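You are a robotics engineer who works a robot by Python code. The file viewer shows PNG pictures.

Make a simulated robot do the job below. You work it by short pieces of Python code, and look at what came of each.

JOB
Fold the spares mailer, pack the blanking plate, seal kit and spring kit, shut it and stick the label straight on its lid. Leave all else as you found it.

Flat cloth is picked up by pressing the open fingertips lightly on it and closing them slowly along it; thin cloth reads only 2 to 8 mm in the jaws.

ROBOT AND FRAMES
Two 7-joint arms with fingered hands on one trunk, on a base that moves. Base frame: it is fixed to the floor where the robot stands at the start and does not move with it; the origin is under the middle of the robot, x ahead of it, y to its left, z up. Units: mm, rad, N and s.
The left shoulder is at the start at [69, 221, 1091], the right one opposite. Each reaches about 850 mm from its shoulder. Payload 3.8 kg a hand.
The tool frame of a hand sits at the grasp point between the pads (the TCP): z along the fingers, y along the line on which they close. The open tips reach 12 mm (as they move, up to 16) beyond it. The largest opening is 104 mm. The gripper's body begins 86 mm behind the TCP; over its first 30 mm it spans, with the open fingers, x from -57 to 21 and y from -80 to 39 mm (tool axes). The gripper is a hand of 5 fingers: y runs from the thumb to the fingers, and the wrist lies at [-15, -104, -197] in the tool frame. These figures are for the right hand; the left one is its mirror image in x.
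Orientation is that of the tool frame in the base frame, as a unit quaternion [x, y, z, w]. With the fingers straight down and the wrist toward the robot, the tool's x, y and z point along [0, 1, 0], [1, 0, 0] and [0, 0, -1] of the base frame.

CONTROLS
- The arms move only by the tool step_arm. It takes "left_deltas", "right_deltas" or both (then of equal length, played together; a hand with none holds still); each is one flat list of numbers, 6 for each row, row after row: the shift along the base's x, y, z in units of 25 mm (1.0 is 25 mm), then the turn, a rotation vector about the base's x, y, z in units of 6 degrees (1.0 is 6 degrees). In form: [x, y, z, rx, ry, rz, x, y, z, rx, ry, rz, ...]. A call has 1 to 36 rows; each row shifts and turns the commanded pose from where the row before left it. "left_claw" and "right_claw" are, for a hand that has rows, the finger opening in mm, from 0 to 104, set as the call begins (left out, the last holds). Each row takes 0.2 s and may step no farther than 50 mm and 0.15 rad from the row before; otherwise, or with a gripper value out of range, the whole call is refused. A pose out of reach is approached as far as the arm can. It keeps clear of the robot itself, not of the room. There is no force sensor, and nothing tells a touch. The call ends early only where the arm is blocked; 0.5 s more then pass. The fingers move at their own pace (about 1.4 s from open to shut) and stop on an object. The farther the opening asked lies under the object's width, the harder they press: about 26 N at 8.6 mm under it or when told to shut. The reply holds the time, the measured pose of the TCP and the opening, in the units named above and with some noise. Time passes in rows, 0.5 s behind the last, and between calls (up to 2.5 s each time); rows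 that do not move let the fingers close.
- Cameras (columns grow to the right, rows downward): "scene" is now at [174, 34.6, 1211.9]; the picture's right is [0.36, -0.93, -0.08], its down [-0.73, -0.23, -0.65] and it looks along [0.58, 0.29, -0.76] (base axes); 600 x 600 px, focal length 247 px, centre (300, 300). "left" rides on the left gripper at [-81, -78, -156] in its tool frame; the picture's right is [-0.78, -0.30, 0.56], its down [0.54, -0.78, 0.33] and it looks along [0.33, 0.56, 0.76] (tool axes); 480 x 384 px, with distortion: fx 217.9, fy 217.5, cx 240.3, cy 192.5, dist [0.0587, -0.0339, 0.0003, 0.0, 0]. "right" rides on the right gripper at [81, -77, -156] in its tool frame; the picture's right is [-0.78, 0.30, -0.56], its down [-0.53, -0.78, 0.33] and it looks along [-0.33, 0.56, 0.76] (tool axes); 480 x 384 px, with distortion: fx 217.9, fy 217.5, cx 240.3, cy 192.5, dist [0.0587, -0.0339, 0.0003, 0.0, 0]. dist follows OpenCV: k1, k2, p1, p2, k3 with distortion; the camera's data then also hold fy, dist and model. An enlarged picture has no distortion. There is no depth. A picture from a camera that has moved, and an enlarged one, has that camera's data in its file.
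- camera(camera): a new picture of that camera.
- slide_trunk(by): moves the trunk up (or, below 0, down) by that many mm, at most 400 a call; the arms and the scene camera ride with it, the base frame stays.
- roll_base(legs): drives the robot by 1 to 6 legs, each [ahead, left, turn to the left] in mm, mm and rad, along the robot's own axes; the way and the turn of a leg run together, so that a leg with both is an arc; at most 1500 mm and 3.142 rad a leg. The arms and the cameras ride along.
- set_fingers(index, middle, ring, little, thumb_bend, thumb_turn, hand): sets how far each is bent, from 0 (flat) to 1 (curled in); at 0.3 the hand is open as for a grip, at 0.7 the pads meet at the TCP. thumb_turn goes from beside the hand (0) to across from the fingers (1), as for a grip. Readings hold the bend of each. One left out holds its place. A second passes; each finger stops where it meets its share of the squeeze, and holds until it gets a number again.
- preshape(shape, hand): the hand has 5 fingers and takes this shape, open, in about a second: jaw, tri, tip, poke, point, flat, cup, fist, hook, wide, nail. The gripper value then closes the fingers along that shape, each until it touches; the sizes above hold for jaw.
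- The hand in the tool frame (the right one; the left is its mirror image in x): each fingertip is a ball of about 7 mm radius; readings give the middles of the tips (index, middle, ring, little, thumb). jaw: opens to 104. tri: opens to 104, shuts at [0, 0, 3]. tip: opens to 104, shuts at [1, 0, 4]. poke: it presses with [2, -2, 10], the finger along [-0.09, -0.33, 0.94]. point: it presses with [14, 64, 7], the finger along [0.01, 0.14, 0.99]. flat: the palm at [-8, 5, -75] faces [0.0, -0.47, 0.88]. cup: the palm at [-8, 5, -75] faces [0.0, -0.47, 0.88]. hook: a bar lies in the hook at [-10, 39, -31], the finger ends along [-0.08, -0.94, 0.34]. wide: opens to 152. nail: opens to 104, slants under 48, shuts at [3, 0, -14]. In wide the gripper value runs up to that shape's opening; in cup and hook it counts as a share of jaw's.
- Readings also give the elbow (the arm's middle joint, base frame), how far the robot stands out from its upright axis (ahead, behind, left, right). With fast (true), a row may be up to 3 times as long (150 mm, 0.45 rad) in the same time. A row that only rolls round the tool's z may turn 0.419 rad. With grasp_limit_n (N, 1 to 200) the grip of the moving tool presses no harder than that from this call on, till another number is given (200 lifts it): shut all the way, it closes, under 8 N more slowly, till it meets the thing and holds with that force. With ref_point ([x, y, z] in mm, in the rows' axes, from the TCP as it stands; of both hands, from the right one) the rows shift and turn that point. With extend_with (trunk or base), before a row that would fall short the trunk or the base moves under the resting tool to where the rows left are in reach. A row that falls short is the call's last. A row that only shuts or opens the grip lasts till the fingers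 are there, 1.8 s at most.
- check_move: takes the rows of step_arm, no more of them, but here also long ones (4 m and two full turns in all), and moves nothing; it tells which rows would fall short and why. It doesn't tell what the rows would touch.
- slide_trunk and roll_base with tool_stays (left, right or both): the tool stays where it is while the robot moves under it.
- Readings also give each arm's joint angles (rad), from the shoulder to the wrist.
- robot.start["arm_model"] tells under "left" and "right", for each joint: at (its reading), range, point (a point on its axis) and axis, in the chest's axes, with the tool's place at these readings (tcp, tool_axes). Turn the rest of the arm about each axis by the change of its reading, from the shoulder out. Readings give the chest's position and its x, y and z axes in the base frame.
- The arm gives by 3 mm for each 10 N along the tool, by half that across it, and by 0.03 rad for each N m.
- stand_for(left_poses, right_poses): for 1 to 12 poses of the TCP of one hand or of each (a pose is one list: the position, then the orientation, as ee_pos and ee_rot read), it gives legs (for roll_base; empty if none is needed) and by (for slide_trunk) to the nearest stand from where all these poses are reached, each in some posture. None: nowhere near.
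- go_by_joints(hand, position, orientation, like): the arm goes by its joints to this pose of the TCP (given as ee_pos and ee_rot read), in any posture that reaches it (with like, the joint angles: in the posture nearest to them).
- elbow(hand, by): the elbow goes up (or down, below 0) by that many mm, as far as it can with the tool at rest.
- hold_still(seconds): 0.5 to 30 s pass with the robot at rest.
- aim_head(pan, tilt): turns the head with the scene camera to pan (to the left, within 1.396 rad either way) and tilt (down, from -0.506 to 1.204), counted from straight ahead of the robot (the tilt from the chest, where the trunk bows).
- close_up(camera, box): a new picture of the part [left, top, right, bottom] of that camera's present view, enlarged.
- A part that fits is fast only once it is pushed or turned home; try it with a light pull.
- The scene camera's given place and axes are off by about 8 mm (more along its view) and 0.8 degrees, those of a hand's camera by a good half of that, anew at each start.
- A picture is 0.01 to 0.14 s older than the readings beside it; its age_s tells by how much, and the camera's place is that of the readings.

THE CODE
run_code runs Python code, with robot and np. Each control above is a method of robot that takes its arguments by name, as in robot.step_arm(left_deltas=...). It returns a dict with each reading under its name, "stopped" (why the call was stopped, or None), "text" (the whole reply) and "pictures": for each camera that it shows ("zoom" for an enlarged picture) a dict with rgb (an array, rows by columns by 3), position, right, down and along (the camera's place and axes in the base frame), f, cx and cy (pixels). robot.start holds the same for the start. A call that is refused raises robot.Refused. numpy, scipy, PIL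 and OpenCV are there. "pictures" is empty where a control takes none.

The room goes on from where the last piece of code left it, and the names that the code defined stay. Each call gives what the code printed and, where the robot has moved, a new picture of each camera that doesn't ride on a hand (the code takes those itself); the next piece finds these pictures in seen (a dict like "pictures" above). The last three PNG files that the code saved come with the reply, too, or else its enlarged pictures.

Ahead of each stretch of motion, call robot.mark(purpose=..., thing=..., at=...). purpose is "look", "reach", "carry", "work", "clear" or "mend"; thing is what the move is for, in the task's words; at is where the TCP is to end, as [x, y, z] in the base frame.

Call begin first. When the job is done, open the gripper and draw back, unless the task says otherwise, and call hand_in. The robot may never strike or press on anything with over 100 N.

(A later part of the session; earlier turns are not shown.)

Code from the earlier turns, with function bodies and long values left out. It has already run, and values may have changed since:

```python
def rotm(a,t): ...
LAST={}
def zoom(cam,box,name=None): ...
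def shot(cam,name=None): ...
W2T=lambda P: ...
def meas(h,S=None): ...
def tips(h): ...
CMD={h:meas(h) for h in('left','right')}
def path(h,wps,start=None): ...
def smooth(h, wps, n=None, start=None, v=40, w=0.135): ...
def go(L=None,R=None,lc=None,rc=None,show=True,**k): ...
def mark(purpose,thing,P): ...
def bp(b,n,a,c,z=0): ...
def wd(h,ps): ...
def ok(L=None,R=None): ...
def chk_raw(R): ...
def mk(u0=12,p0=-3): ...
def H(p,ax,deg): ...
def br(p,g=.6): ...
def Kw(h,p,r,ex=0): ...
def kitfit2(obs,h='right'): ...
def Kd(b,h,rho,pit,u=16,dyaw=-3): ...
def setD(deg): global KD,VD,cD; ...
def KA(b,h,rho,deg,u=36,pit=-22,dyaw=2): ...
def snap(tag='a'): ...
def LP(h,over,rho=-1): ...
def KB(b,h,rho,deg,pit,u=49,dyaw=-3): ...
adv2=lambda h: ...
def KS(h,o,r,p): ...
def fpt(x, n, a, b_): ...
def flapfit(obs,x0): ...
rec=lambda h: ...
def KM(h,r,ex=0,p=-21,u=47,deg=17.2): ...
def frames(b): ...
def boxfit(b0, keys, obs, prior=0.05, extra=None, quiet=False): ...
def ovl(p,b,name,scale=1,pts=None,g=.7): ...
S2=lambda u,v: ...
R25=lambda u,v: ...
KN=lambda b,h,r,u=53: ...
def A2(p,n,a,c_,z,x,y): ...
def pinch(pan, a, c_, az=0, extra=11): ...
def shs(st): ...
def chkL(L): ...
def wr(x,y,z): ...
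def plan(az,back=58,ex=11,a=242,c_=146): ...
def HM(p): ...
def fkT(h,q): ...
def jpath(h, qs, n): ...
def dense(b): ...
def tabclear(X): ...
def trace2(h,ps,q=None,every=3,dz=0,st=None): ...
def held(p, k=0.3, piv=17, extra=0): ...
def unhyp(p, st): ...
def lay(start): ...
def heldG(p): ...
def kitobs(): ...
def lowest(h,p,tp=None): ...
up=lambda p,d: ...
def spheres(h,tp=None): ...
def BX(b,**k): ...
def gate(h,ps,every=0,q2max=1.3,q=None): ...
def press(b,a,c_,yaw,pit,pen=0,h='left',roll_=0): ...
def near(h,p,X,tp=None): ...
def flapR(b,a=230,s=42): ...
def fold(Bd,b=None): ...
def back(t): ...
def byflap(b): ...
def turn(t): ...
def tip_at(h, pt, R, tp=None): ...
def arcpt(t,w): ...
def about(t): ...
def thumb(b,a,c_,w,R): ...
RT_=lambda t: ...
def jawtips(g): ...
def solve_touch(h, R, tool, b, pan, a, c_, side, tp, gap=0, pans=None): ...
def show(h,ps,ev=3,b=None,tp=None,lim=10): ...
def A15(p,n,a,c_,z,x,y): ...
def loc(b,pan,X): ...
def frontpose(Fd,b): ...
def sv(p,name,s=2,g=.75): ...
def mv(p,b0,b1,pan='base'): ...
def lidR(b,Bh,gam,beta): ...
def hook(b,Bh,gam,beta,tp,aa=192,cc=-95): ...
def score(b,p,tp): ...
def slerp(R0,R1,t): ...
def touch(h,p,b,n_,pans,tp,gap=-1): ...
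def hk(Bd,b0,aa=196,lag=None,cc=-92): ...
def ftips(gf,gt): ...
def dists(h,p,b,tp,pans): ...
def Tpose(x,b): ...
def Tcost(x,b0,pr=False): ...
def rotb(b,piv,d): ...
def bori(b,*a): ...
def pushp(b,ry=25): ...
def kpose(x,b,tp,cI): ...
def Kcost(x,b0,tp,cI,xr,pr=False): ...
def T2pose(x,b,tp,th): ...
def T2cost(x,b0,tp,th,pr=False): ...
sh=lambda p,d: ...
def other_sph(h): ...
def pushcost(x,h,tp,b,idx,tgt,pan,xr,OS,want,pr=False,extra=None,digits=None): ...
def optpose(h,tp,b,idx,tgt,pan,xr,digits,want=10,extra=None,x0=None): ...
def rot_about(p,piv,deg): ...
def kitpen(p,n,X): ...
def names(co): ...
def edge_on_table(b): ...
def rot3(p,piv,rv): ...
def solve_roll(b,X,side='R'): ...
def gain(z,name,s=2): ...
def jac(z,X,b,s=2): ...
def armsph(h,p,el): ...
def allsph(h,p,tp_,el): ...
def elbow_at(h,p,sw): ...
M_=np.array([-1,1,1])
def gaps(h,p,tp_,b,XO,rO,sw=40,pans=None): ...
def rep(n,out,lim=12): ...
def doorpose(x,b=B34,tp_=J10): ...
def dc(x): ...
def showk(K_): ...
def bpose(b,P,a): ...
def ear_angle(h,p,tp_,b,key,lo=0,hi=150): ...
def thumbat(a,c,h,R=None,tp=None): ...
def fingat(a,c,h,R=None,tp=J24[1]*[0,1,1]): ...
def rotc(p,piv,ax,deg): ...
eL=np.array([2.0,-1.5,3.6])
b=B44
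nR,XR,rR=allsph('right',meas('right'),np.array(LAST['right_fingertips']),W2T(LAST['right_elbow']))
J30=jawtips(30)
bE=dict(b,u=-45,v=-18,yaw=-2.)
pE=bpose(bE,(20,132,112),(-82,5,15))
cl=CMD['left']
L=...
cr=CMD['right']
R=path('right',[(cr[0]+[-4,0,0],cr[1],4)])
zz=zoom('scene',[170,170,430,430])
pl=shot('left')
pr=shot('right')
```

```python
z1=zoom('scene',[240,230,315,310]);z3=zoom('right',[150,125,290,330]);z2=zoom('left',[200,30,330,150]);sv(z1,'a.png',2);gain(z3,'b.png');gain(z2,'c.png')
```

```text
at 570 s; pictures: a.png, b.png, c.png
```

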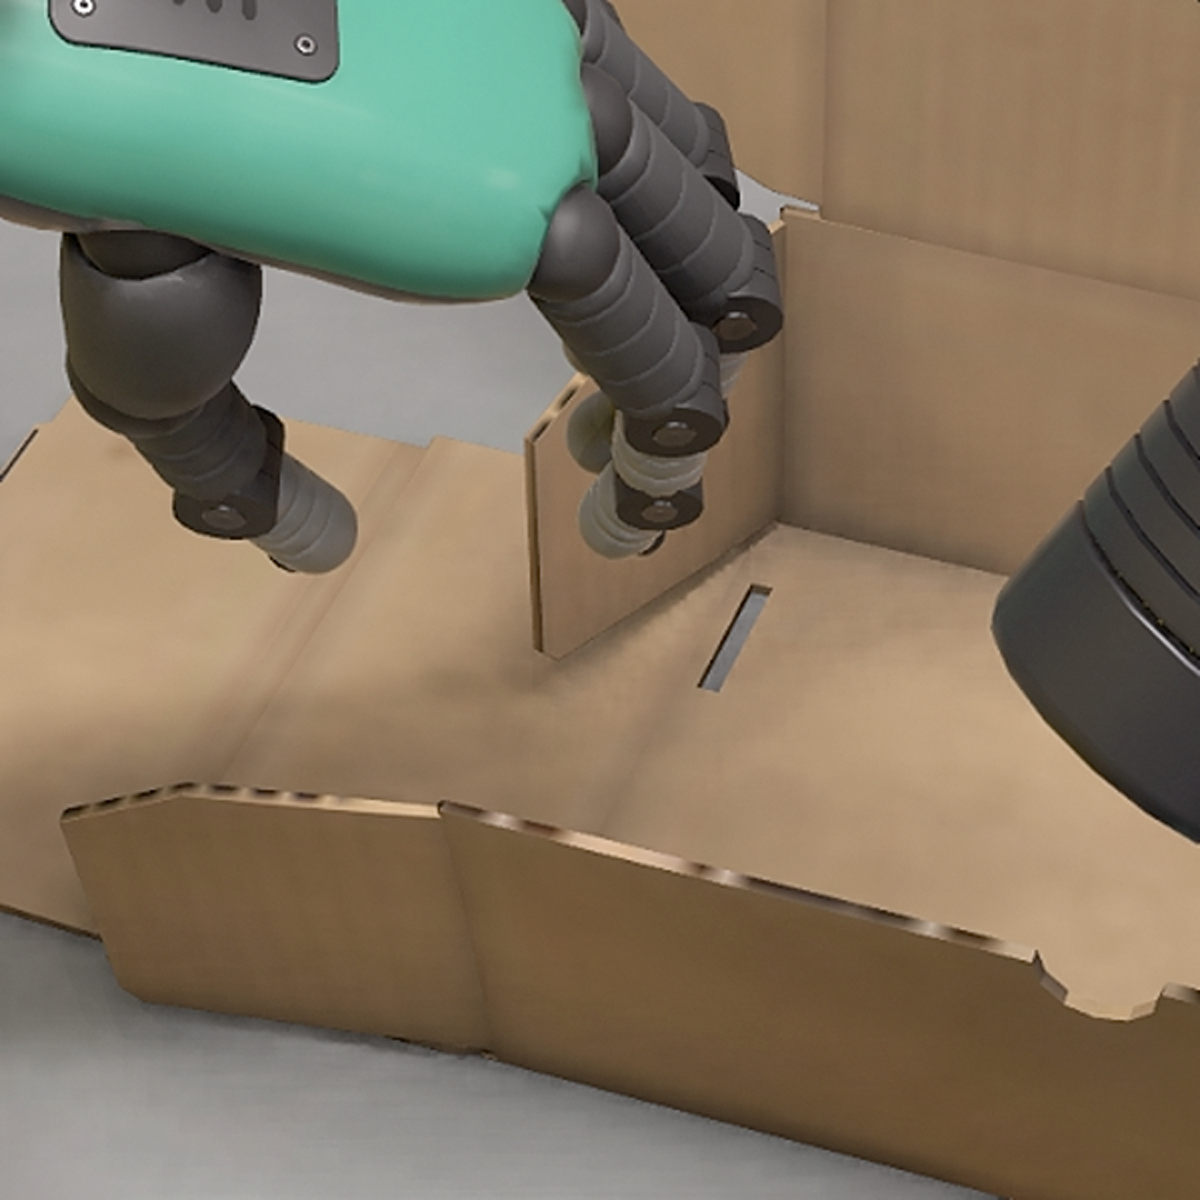

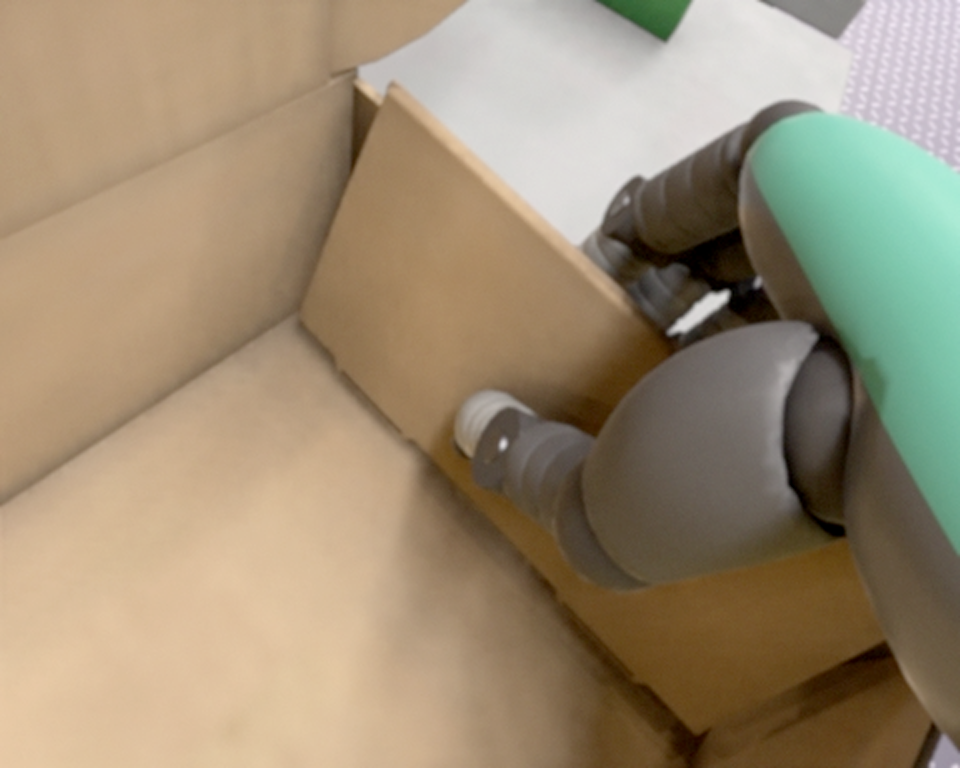

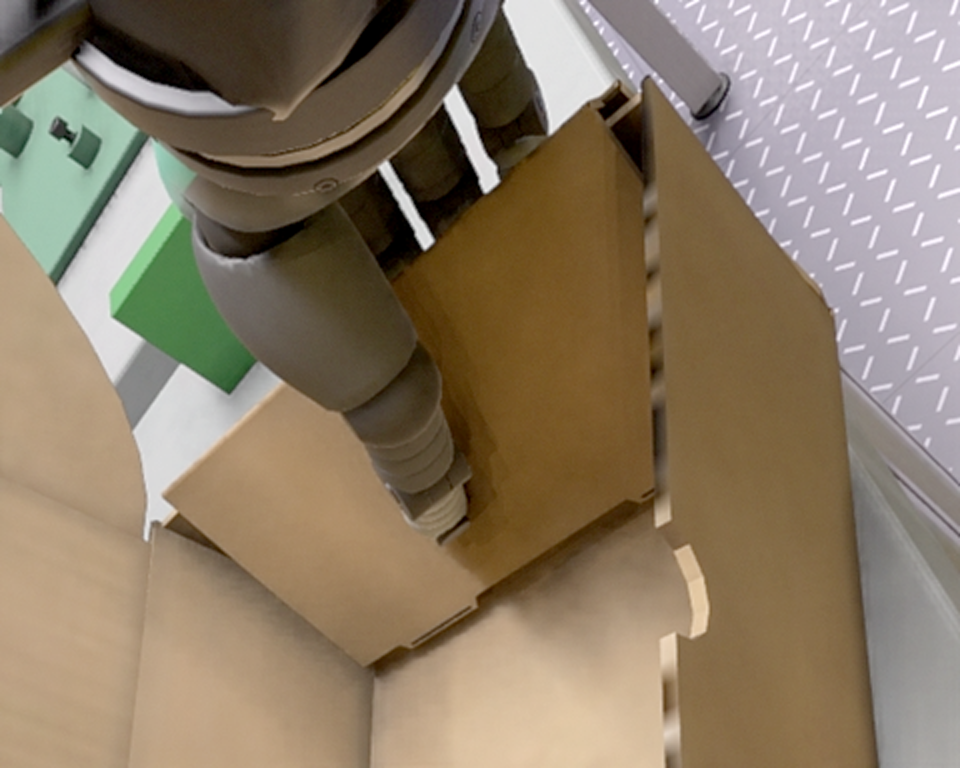

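```python
o=[]
A2(z1,'B',151,115.5,0,782,209);A2(z1,'eBL',83,186.5,0,539,652);A2(z1,'eBL',133,186.5,0,528,441);A2(z1,'eFL',-133,186.5,0,62,817);A2(z1,'F',-151,115.5,0,440,806);A2(z1,'base',27,112,1.3,708,689);A2(z1,'base',53,112,1.3,762,587);A2(z1,'F',-76,115.5,-1.3,490,1058);A2(z1,'F',-151,13,0,1036,956)
A2(zz,'lid',299,107.5,0,569,107);A2(zz,'lid',299,-107.5,0,970,172);A2(zz,'F',-76,-115.5,-1.3,852,703);A2(zz,'iL',-70,274,0,236,533);A2(zz,'dL',268,173.5,0,459,141);A2(zz,'dR',268,-173.5,0,1077,271)
A2(z3,'iR',73,-201,-1.3,389,90);A2(z3,'B',151,-116,0,357,69);A2(z3,'iR',70,-274,-1.3,301,320);A2(z3,'iR',29,-276.5,-1.3,405,439);A2(z3,'iR',-70,-274,-1.3,697,735)
A2(z2,'iR',73,-201,-1.3,164,495);A2(z2,'iR',-73,-201,-1.3,594,106);A2(z2,'oR',-77,-194.5,0,620,82);A2(z2,'F',-151,-115.5,0,646,78);A2(z2,'B',151,-116,0,152,523);A2(z2,'iR',70,-274,-1.3,366,667);A2(z2,'iR',29,-276.5,-1.3,478,607);A2(z2,'F',-76,-115.5,-1.3,833,315)
B45=boxfit(dict(b,yaw=-18,u=-15),['u','v','yaw','F','B','eBL','eFL','oR','sR','iR','lid','dL','dR'],o);b=B45
print(loc(b,'base',tips('right')).round(1));print(loc(b,'base',tips('left')).round(1));ovl(z2,b,'a.png',2);ovl(z3,b,'b.png',2)
```

```text
{'u': -14.6, 'v': -17.9, 'yaw': -18.4, 'F': 84.9, 'B': 83.5, 'eBL': 68.1, 'eFL': -7.8, 'oR': 89.5, 'sR': 51.0, 'iR': 112.6, 'lid': -0.6, 'dL': -1.0, 'dR': 18.5}
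res [0.3 0.4 0.3 0.1 0.5 5.4 4.  3.1 7.6 0.9 0.3 3.3 0.2 0.4 0.  2.7 1.3 2.9 4.2 4.  3.  1.2 3.1 3.7 5.5 1.6 1.  5.5]
[[  19.3 -124.9   35. ]
 [   2.4 -124.5   32. ]
 [ -12.7 -131.    28.8]
 [ -29.4 -139.1   35.7]
 [  12.   -96.4   39.2]]
[[-42.2  98.  108.4]
 [-26.7 105.3 113.6]
 [-13.4 110.7 121. ]
 [ -3.4 115.4 137.2]
 [-58.4 146.8 106.5]]
at 570 s; pictures: a.png, b.png
```

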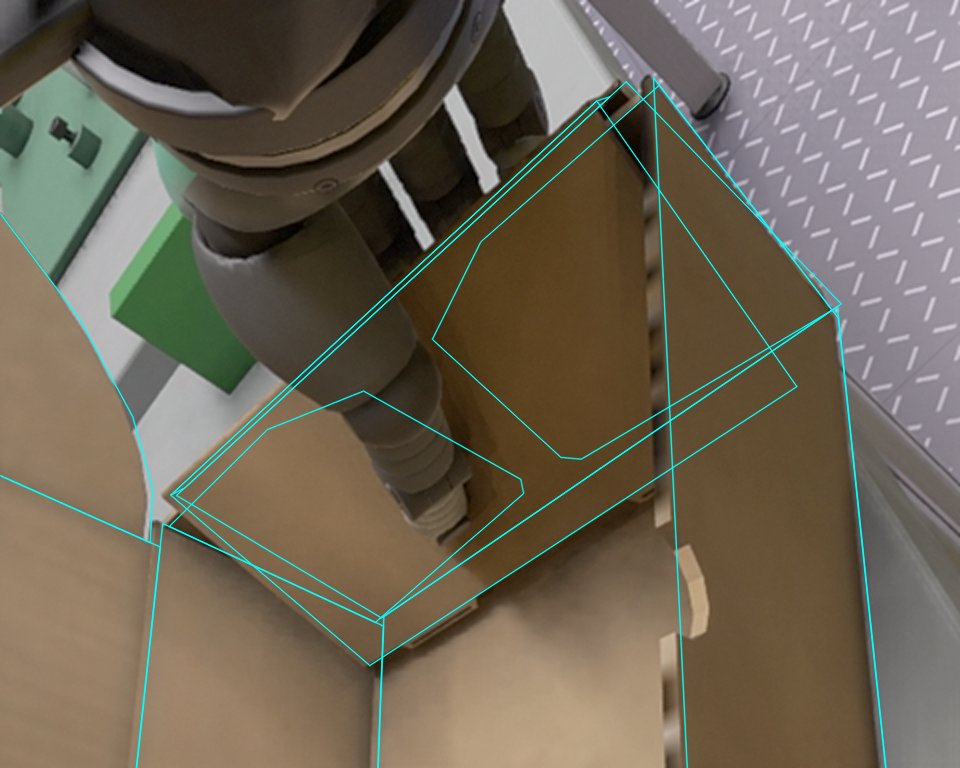

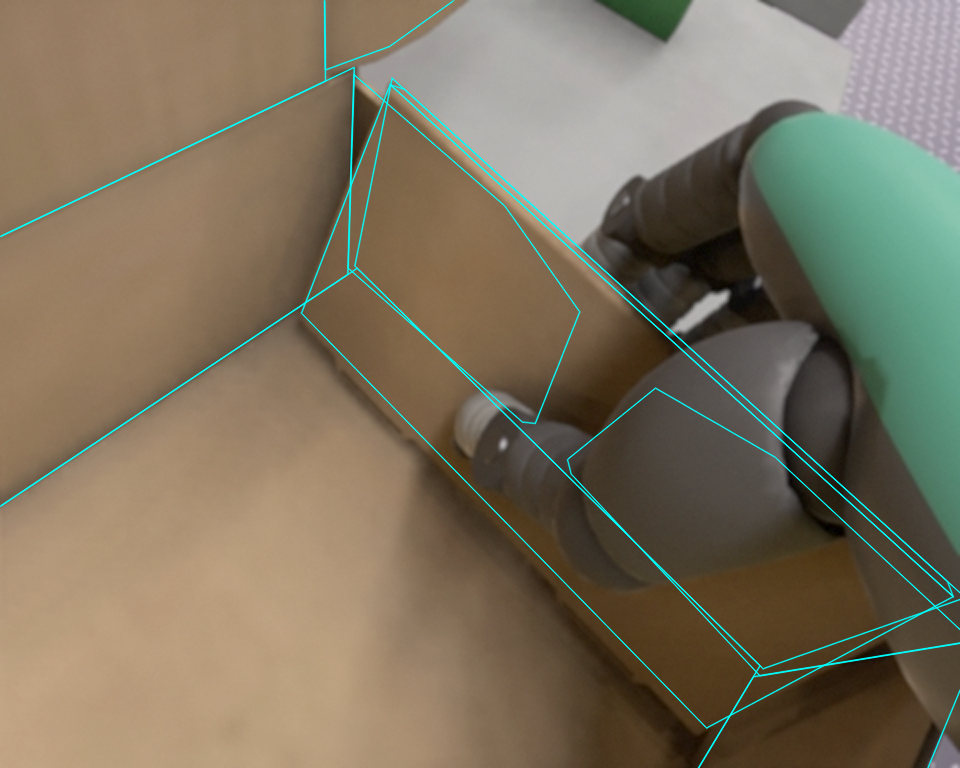

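```python
cr=CMD['right'];m=meas('right');tp=tips('right');piv=(tp[4]+tp[:2].mean(0))/2+(cr[0]-m[0])
pn=rotc(cr,piv,[0,0,1],19);pn=(pn[0]+[-2,0,0.5],pn[1])
R=path('right',[(*pn,6)]);gate('right',R);ok(None,R)
mark('mend','mailer (turn it square again)',pn[0])
go(None,R)
print(np.array(LAST['right_fingertips']))
zz=zoom('scene',[170,170,430,430]);pl=shot('left');z1=zoom('scene',[240,245,315,325])
ovl(zz,bE,'a.png',2);ovl(pl,bE,'b.png',2);sv(z1,'c.png',2)
```

```text
right end q [  47.   29.  -69.  166.  -27. -165.  179.] bad []
check 6 rows: every row is in reach
right fingertips at the last pose, as now bent (base frame): [[678.0, -180.0, 889.0], [662.0, -186.0, 885.0], [650.0, -196.0, 881.0], [638.0, -210.0, 889.0], [662.0, -155.0, 891.0]]
t 571.7 stopped None
  left [-20.9 113.6 113.4] [-84.1   5.6  15.3] err [ 1.5 -1.1  3.5] grip 36.9 elbow [-331.  420.  374.] q [ 145   71 -168  142  199  -67 -112]
  right [ -48.2 -124.6   38.4] [-64.7   5.5  18.8] err [ 1.4  0.2 -6.3] grip 13.7 elbow [-427. -249.  166.] q [  46   26  -70  163  -32 -164  180]
[[  2.7  18.9   3.8]
 [-11.2  10.7   2.1]
 [-28.2  10.3   0.1]
 [-41.2  12.5 -13. ]
 [ 11.4  -9.7   1.2]]
at 572 s; pictures: scene, a.png, b.png, c.png
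```

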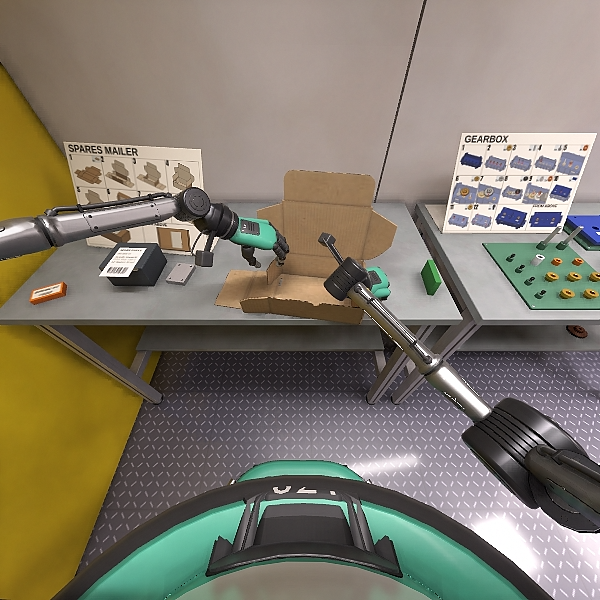

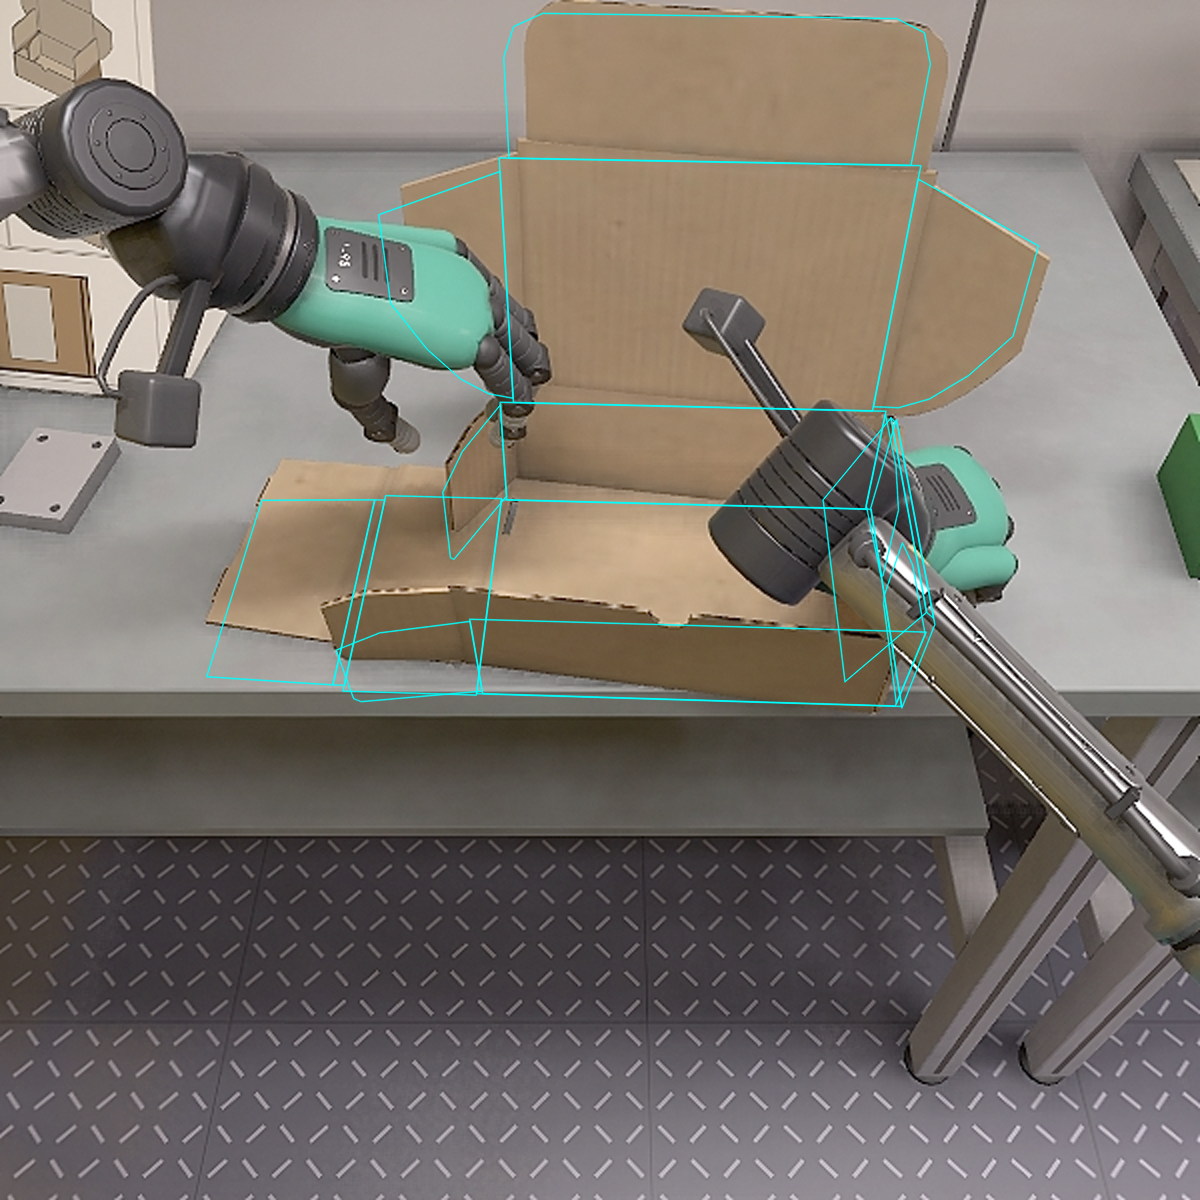

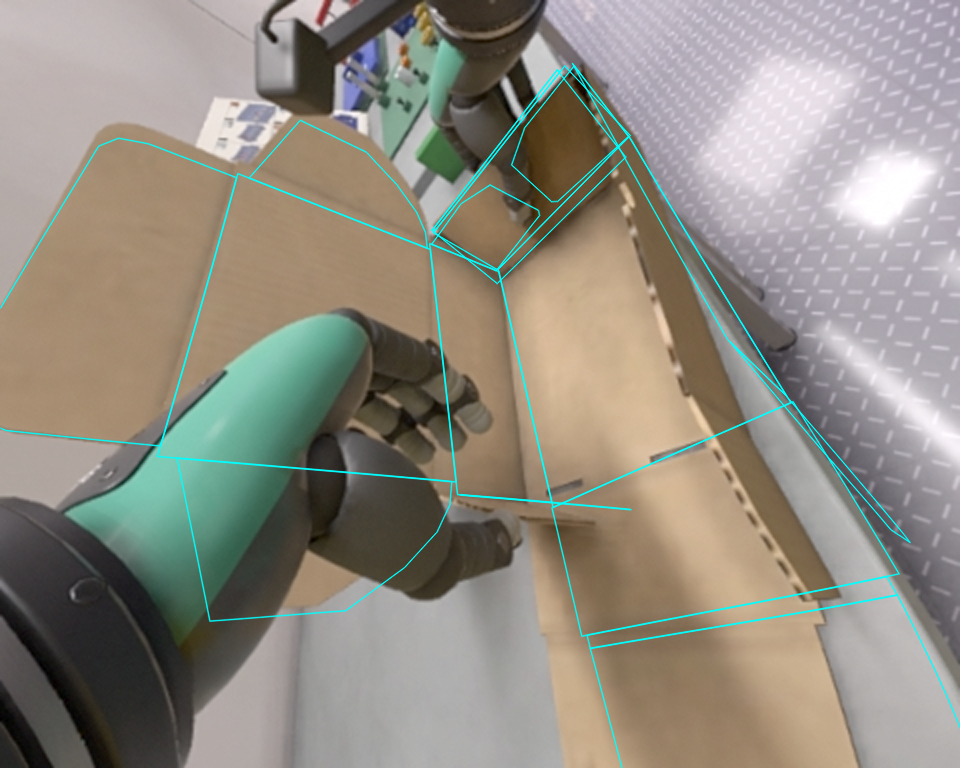

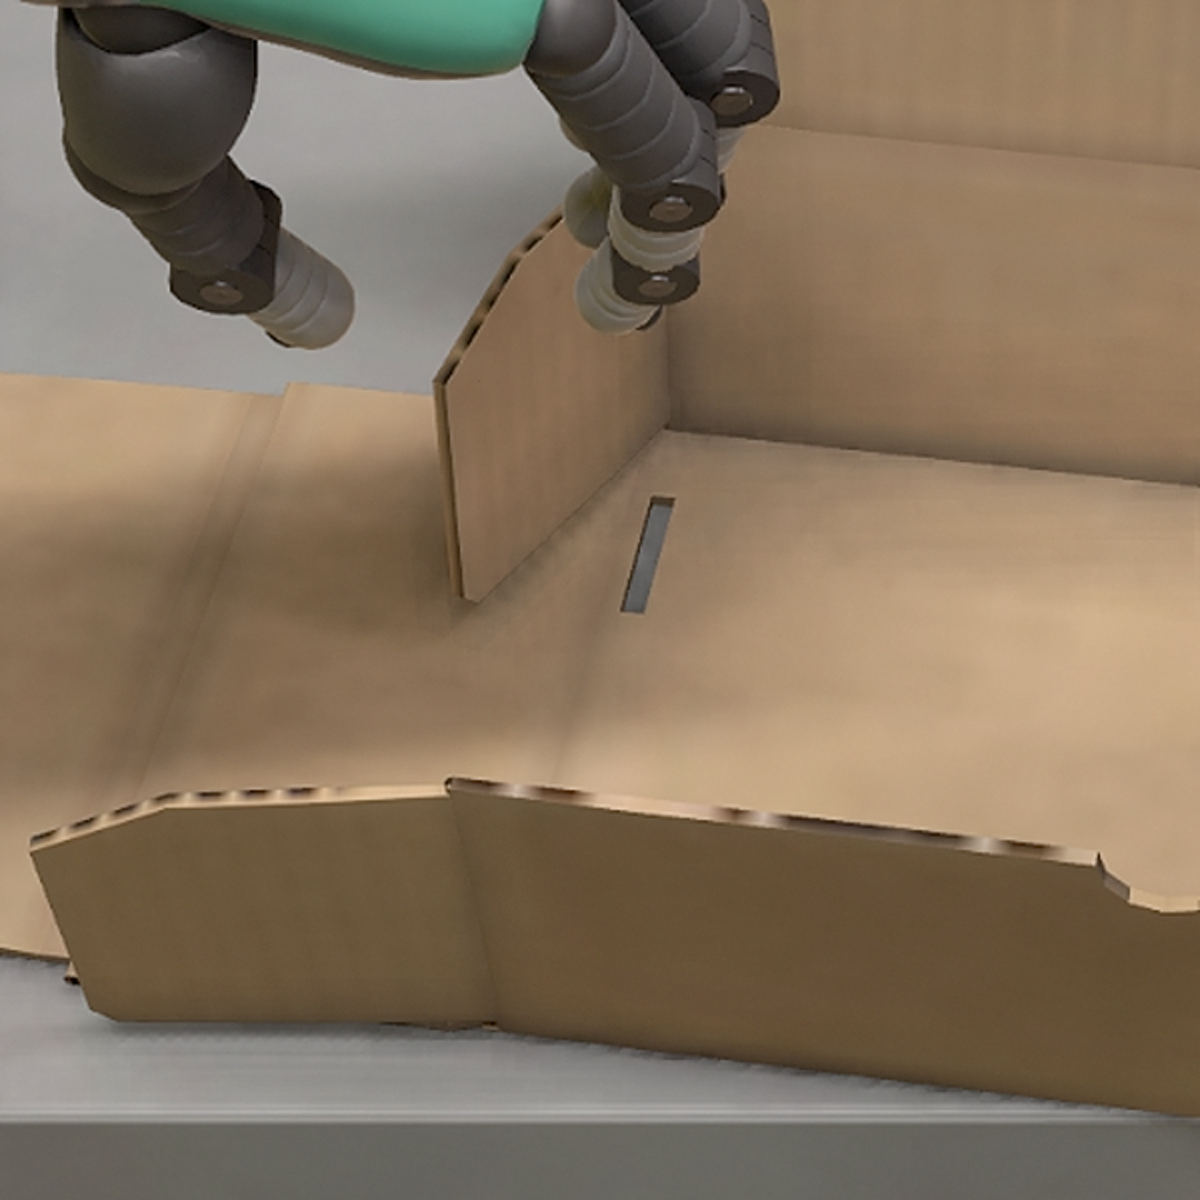

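```python
o=[]
A2(z1,'eBL',83,186.5,0,457,597);A2(z1,'eBL',133,186.5,0,440,385);A2(z1,'eBL',145.5,162,0,514,255);A2(z1,'eFL',-133,186.5,0,31,846);A2(z1,'F',-151,115.5,0,449,784);A2(z1,'base',27,112,1.3,632,612);A2(z1,'base',53,112,1.3,663,497);A2(z1,'F',-76,115.5,-1.3,495,1030);A2(z1,'F',-151,13,0,1099,857)
A2(zz,'lid',299,107.5,0,518,139);A2(zz,'lid',299,-107.5,0,937,171);A2(zz,'F',-76,-115.5,-1.3,874,712);A2(zz,'iL',-70,274,0,206,622);A2(zz,'dL',268,173.5,0,401,187);A2(zz,'dR',268,-173.5,0,1050,260)
A2(pl,'eBL',83,186.5,0,594,523);A2(pl,'base',27,112,1.3,582,481);A2(pl,'base',-27,112,1.3,651,460);A2(pl,'eFL',-133,186.5,0,806,598)
B46=boxfit(dict(b,yaw=-8,u=-35),['u','v','yaw','F','B','eBL','eFL','lid','dL','dR'],o);b=B46
print(loc(b,'base',tips('right')).round(1));print(loc(b,'base',tips('left')).round(1))
nR,XR,rR=allsph('right',meas('right'),np.array(LAST['right_fingertips']),W2T(LAST['right_elbow']));J36=jawtips(36)
for ang in [(-82,5,15),(-88,5,15),(-88,0,20),(-92,5,20)]:
    p=bpose(b,(22,131,44),ang)
    n,out=gaps('left',p,J36,b,XR,rR,sw=70,pans=['F','B','lid','dL','eBL','eFL'])
    q,bad=gate('left',path('left',[(*p,4)]))
    print(ang,loc(b,'base',(J36*M_)@p[1].T+p[0]).round(0).tolist(),rep(n,out,20),wd('left',[p]))
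print([ (j['range']) for j in robot.start['arm_model']['left']['joints']] if 'joints' in robot.start['arm_model']['left'] else robot.start['arm_model']['left'].keys())
```

```text
{'u': -36.1, 'v': -14.0, 'yaw': -8.3, 'F': 84.8, 'B': 83.4, 'eBL': 68.2, 'eFL': -7.7, 'lid': -0.6, 'dL': -0.1, 'dR': 20.4}
res [2.1 0.6 1.7 1.2 0.2 6.9 3.3 2.8 7.6 0.3 0.8 1.1 0.2 0.1 0.2 1.9 1.4 2.8 1.7]
[[  17.8 -124.9   36. ]
 [   2.  -126.    32.3]
 [ -12.  -135.2   28.7]
 [ -24.9 -145.5   37.1]
 [   7.9  -96.7   38.5]]
[[ -2.6 102.9 108.5]
 [ 14.  107.4 113.7]
 [ 28.  110.4 121.1]
 [ 38.6 113.3 137.3]
 [-10.  153.8 106.6]]
left end q [ 128.   52. -159.  104.  213.  -78. -150.] bad []
(-82, 5, 15) [[21.0, 105.0, 41.0], [37.0, 108.0, 45.0], [52.0, 110.0, 53.0], [62.0, 112.0, 71.0], [19.0, 157.0, 39.0]] {'B': ('littletip', 13.4), 'lid': ('little', 14.5), 'dL': ('little', 14.7), 'eBL': ('littletip', 2.5)} [567.]
left end q [ 127.   48. -155.   94.  217.  -90. -164.] bad []
(-88, 5, 15) [[18.0, 105.0, 41.0], [35.0, 106.0, 45.0], [49.0, 107.0, 53.0], [60.0, 108.0, 71.0], [22.0, 157.0, 39.0]] {'B': ('littletip', 15.6), 'lid': ('littletip', 16.4), 'dL': ('littletip', 17.3), 'eBL': ('littletip', 7.1)} [579.]
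left end q [ 131.   53. -162.  109.  205.  -77. -155.] bad []
(-88, 0, 20) [[18.0, 106.0, 39.0], [35.0, 106.0, 44.0], [49.0, 106.0, 53.0], [58.0, 106.0, 72.0], [22.0, 157.0, 42.0]] {'B': ('littletip', 17.9), 'lid': ('littletip', 18.5), 'dL': ('littletip', 19.3), 'eBL': ('thumbtip', 8.1)} [561.]
left end q [ 125.   51. -153.  100.  217.  -86. -175.] bad []
(-92, 5, 20) [[17.0, 106.0, 41.0], [33.0, 106.0, 46.0], [47.0, 105.0, 56.0], [56.0, 106.0, 74.0], [24.0, 157.0, 39.0]] {'B': ('littletip', 19.9), 'eBL': ('thumbtip', 8.5)} [573.]
dict_keys(['at', 'range', 'point', 'axis', 'slides', 'tcp', 'tool_axes'])
at 572 s; pictures: none, as the robot has not moved
```

```python
eL=np.array([1.5,-1.2,3.5]);Rb=rotm([0,0,1],np.radians(b['yaw']))
pE=bpose(b,(23,129,43),(-88,2,18))
L=smooth('left',[(pE[0]-eL+[0,0,38],slerp(CMD['left'][1],pE[1],.8)),(pE[0]-eL,pE[1])],n=4);ok(L)
mark('reach','back ear of the mailer',pE[0])
go(L,show=False)
go(path('left',[(pE[0]-eL+Rb@[0,-2,0],pE[1],4)]),lc=0)
print(np.array(LAST['left_fingertips']));print(loc(b,'base',tips('left')).round(1))
zz=zoom('scene',[170,170,430,430]);pl=shot('left')
ovl(zz,b,'a.png',2);ovl(pl,b,'b.png',2)
```

```text
check 4 rows: every row is in reach
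left fingertips at the last pose, as now bent (base frame): [[636.0, 43.0, 890.0], [651.0, 47.0, 895.0], [665.0, 49.0, 904.0], [676.0, 50.0, 920.0], [630.0, 94.0, 890.0]]
t 576.0 stopped None
  left [  4.3 107.1  44.6] [-96.8   2.5  17.8] err [ 0.7 -2.4  3.6] grip 2.1 elbow [-309.  366.  332.] q [ 129   50 -159  103  210  -82 -159]
  right [ -46.2 -124.    39.6] [-64.6   5.3  19. ] err [ 3.4  0.8 -5.1] grip 13.6 elbow [-426. -248.  165.] q [  47   26  -69  163  -32 -164  180]
[[ -6.2   3.1   3. ]
 [ 12.5   6.5   3.7]
 [ 26.9   9.4  -0.1]
 [ 42.1  11.8 -12.1]
 [  0.2  -8.8   1.4]]
[[ 17.5 122.3  38.5]
 [ 35.6 119.6  43.7]
 [ 48.2 117.4  51.8]
 [ 59.1 116.   68. ]
 [ 22.8 134.5  41.4]]
at 576 s; pictures: scene, a.png, b.png
```

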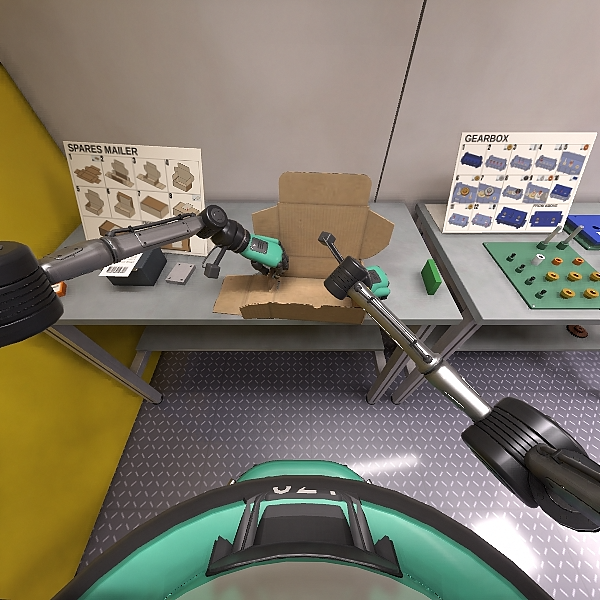

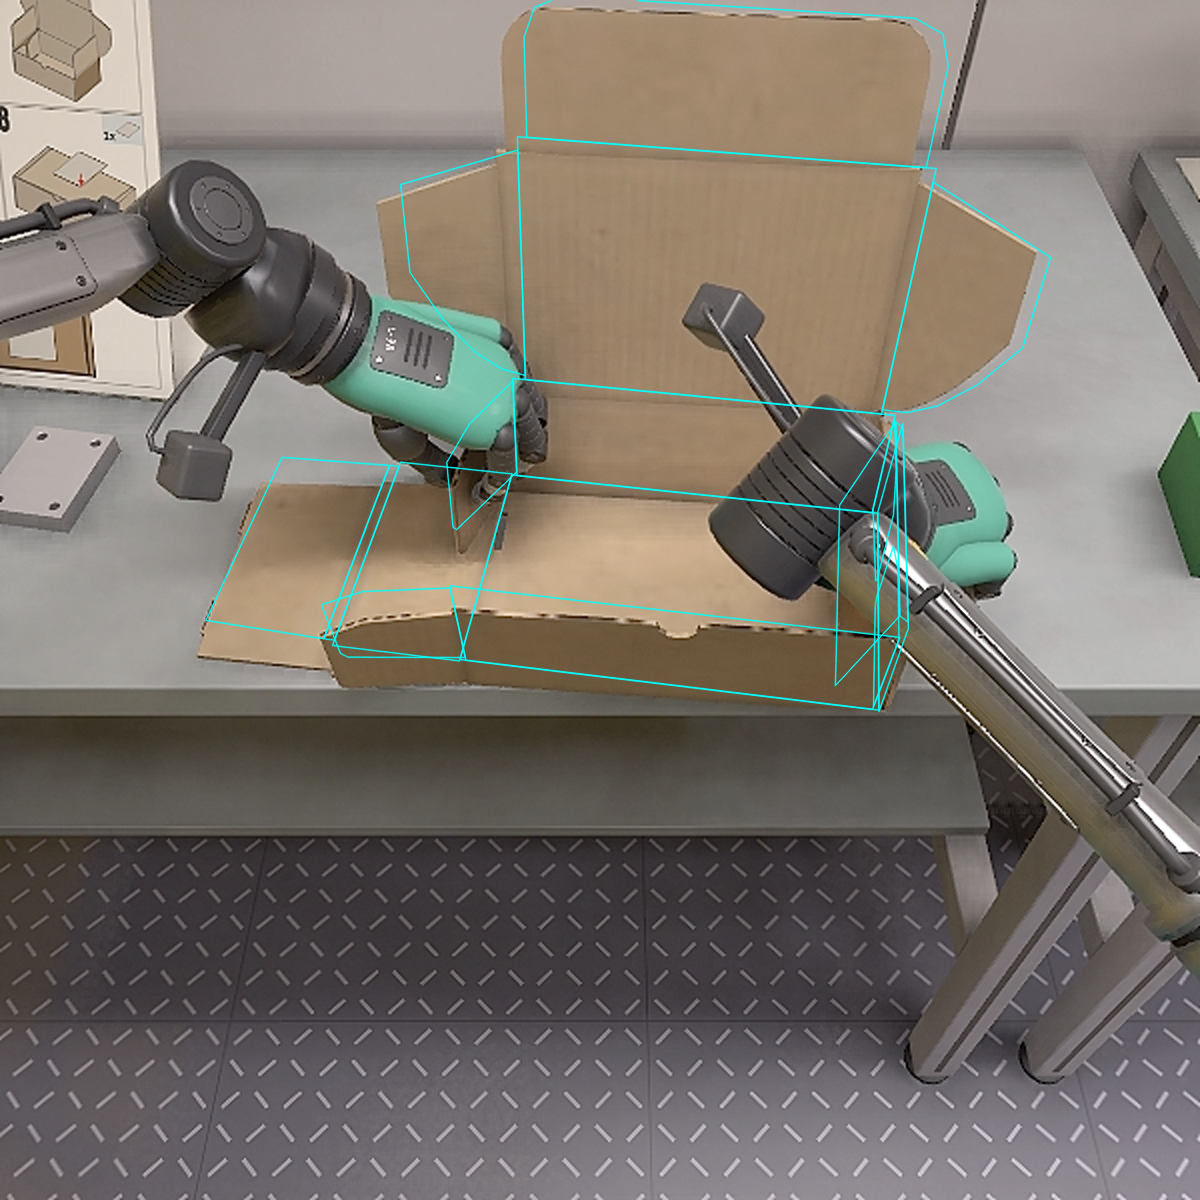

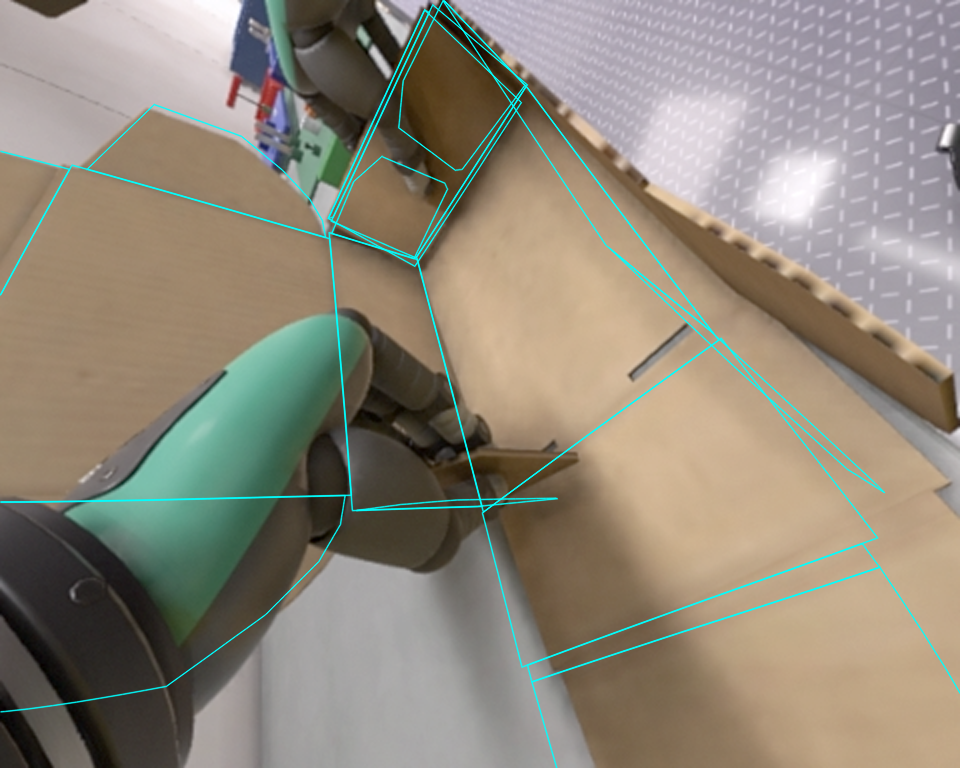

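```python
def fitL(b0,z1pts,zzpts,extra_obs=[],keys=('u','v','yaw','F','B','lid')):
    pass
o=[]
A2(zz,'lid',299,107.5,0,497,151);A2(zz,'lid',299,-107.5,0,922,169);A2(zz,'F',-76,-115.5,-1.3,887,710);A2(zz,'iL',-70,274,0,198,657);A2(zz,'dL',268,173.5,0,377,203);A2(zz,'dR',268,-173.5,0,1036,252);A2(zz,'F',-151,115.5,0,454,611);A2(zz,'F',-76,115.5,-1.3,467,685);A2(zz,'eBL',83,186.5,0,457,552)
A2(pl,'eBL',83,186.5,0,577,458);A2(pl,'base',-27,112,1.3,630,379);A2(pl,'base',-53,112,1.3,688,326);A2(pl,'eFL',-133,186.5,0,950,374)
B47=boxfit(dict(b,yaw=-4,u=-43),['u','v','yaw','F','B','eBL','lid'],o);b=B47
print(loc(b,'base',tips('right')).round(1));print(loc(b,'base',tips('left')).round(1))
Rb=rotm([0,0,1],np.radians(b['yaw']));cl=CMD['left']
pn=rotc(cl,bp(b,'base',76,115,0)-eL,Rb@[0,-1,0],6.5);print(Rb.T@(pn[0]-cl[0]))
L=path('left',[(pn[0]+[0,0,-4],pn[1],4)]);gate('left',L);ok(L)
mark('work','back wall of the mailer (stand it upright)',pn[0])
go(L)
print(np.array(LAST['right_fingertips']));print(np.array(LAST['left_fingertips']))
zz=zoom('scene',[170,170,430,430]);pl=shot('left');z3=zoom('right',[150,125,290,330])
ovl(zz,dict(b,B=90),'a.png',2);ovl(pl,dict(b,B=90),'b.png',2);gain(z3,'c.png')
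```

```text
{'u': -43.5, 'v': -12.6, 'yaw': -4.2, 'F': 83.7, 'B': 82.2, 'eBL': 75.9, 'lid': 1.4}
res [0.3 1.1 2.8 0.6 0.7 0.4 0.9 0.9 1.1 0.5 3.4 3.4 0.2]
[[  19.7 -124.    36.9]
 [   1.4 -125.6   32.7]
 [ -12.2 -134.2   29.8]
 [ -25.8 -143.6   38.1]
 [   9.6  -96.8   38.7]]
[[ 33.8 119.8  38.5]
 [ 51.6 115.8  43.7]
 [ 64.1 112.7  51.8]
 [ 74.8 110.5  68. ]
 [ 39.9 131.5  41.4]]
[-4.6  0.  -4.4]
left end q [ 126.   58. -161.  118.  204.  -66. -160.] bad []
check 4 rows: every row is in reach
left fingertips at the last pose, as now bent (base frame): [[627.0, 63.0, 881.0], [644.0, 63.0, 887.0], [656.0, 63.0, 897.0], [665.0, 62.0, 915.0], [629.0, 75.0, 884.0]]
t 577.3 stopped None
  left [  2.7 106.2  43.7] [-97.1   2.1  24.7] err [ 3.8 -3.7 11.1] grip 2.5 elbow [-317.  389.  330.] q [ 129   58 -162  118  208  -66 -161]
  right [ -48.1 -124.1   39.6] [-64.7   5.2  19.1] err [ 1.5  0.7 -5.1] grip 13.8 elbow [-428. -251.  165.] q [  47   26  -69  163  -32 -165  180]
[[  4.8  17.8   4.7]
 [-12.1   9.8   2.5]
 [-28.2  10.3   0.1]
 [-41.2  12.5 -13. ]
 [ 10.   -9.7   1.6]]
[[ -6.2   3.1   3. ]
 [  9.    4.4   3.2]
 [ 26.7   8.3  -0.2]
 [ 42.9  10.  -12.6]
 [  0.2  -8.8   1.4]]
at 577 s; pictures: scene, a.png, b.png, c.png
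```

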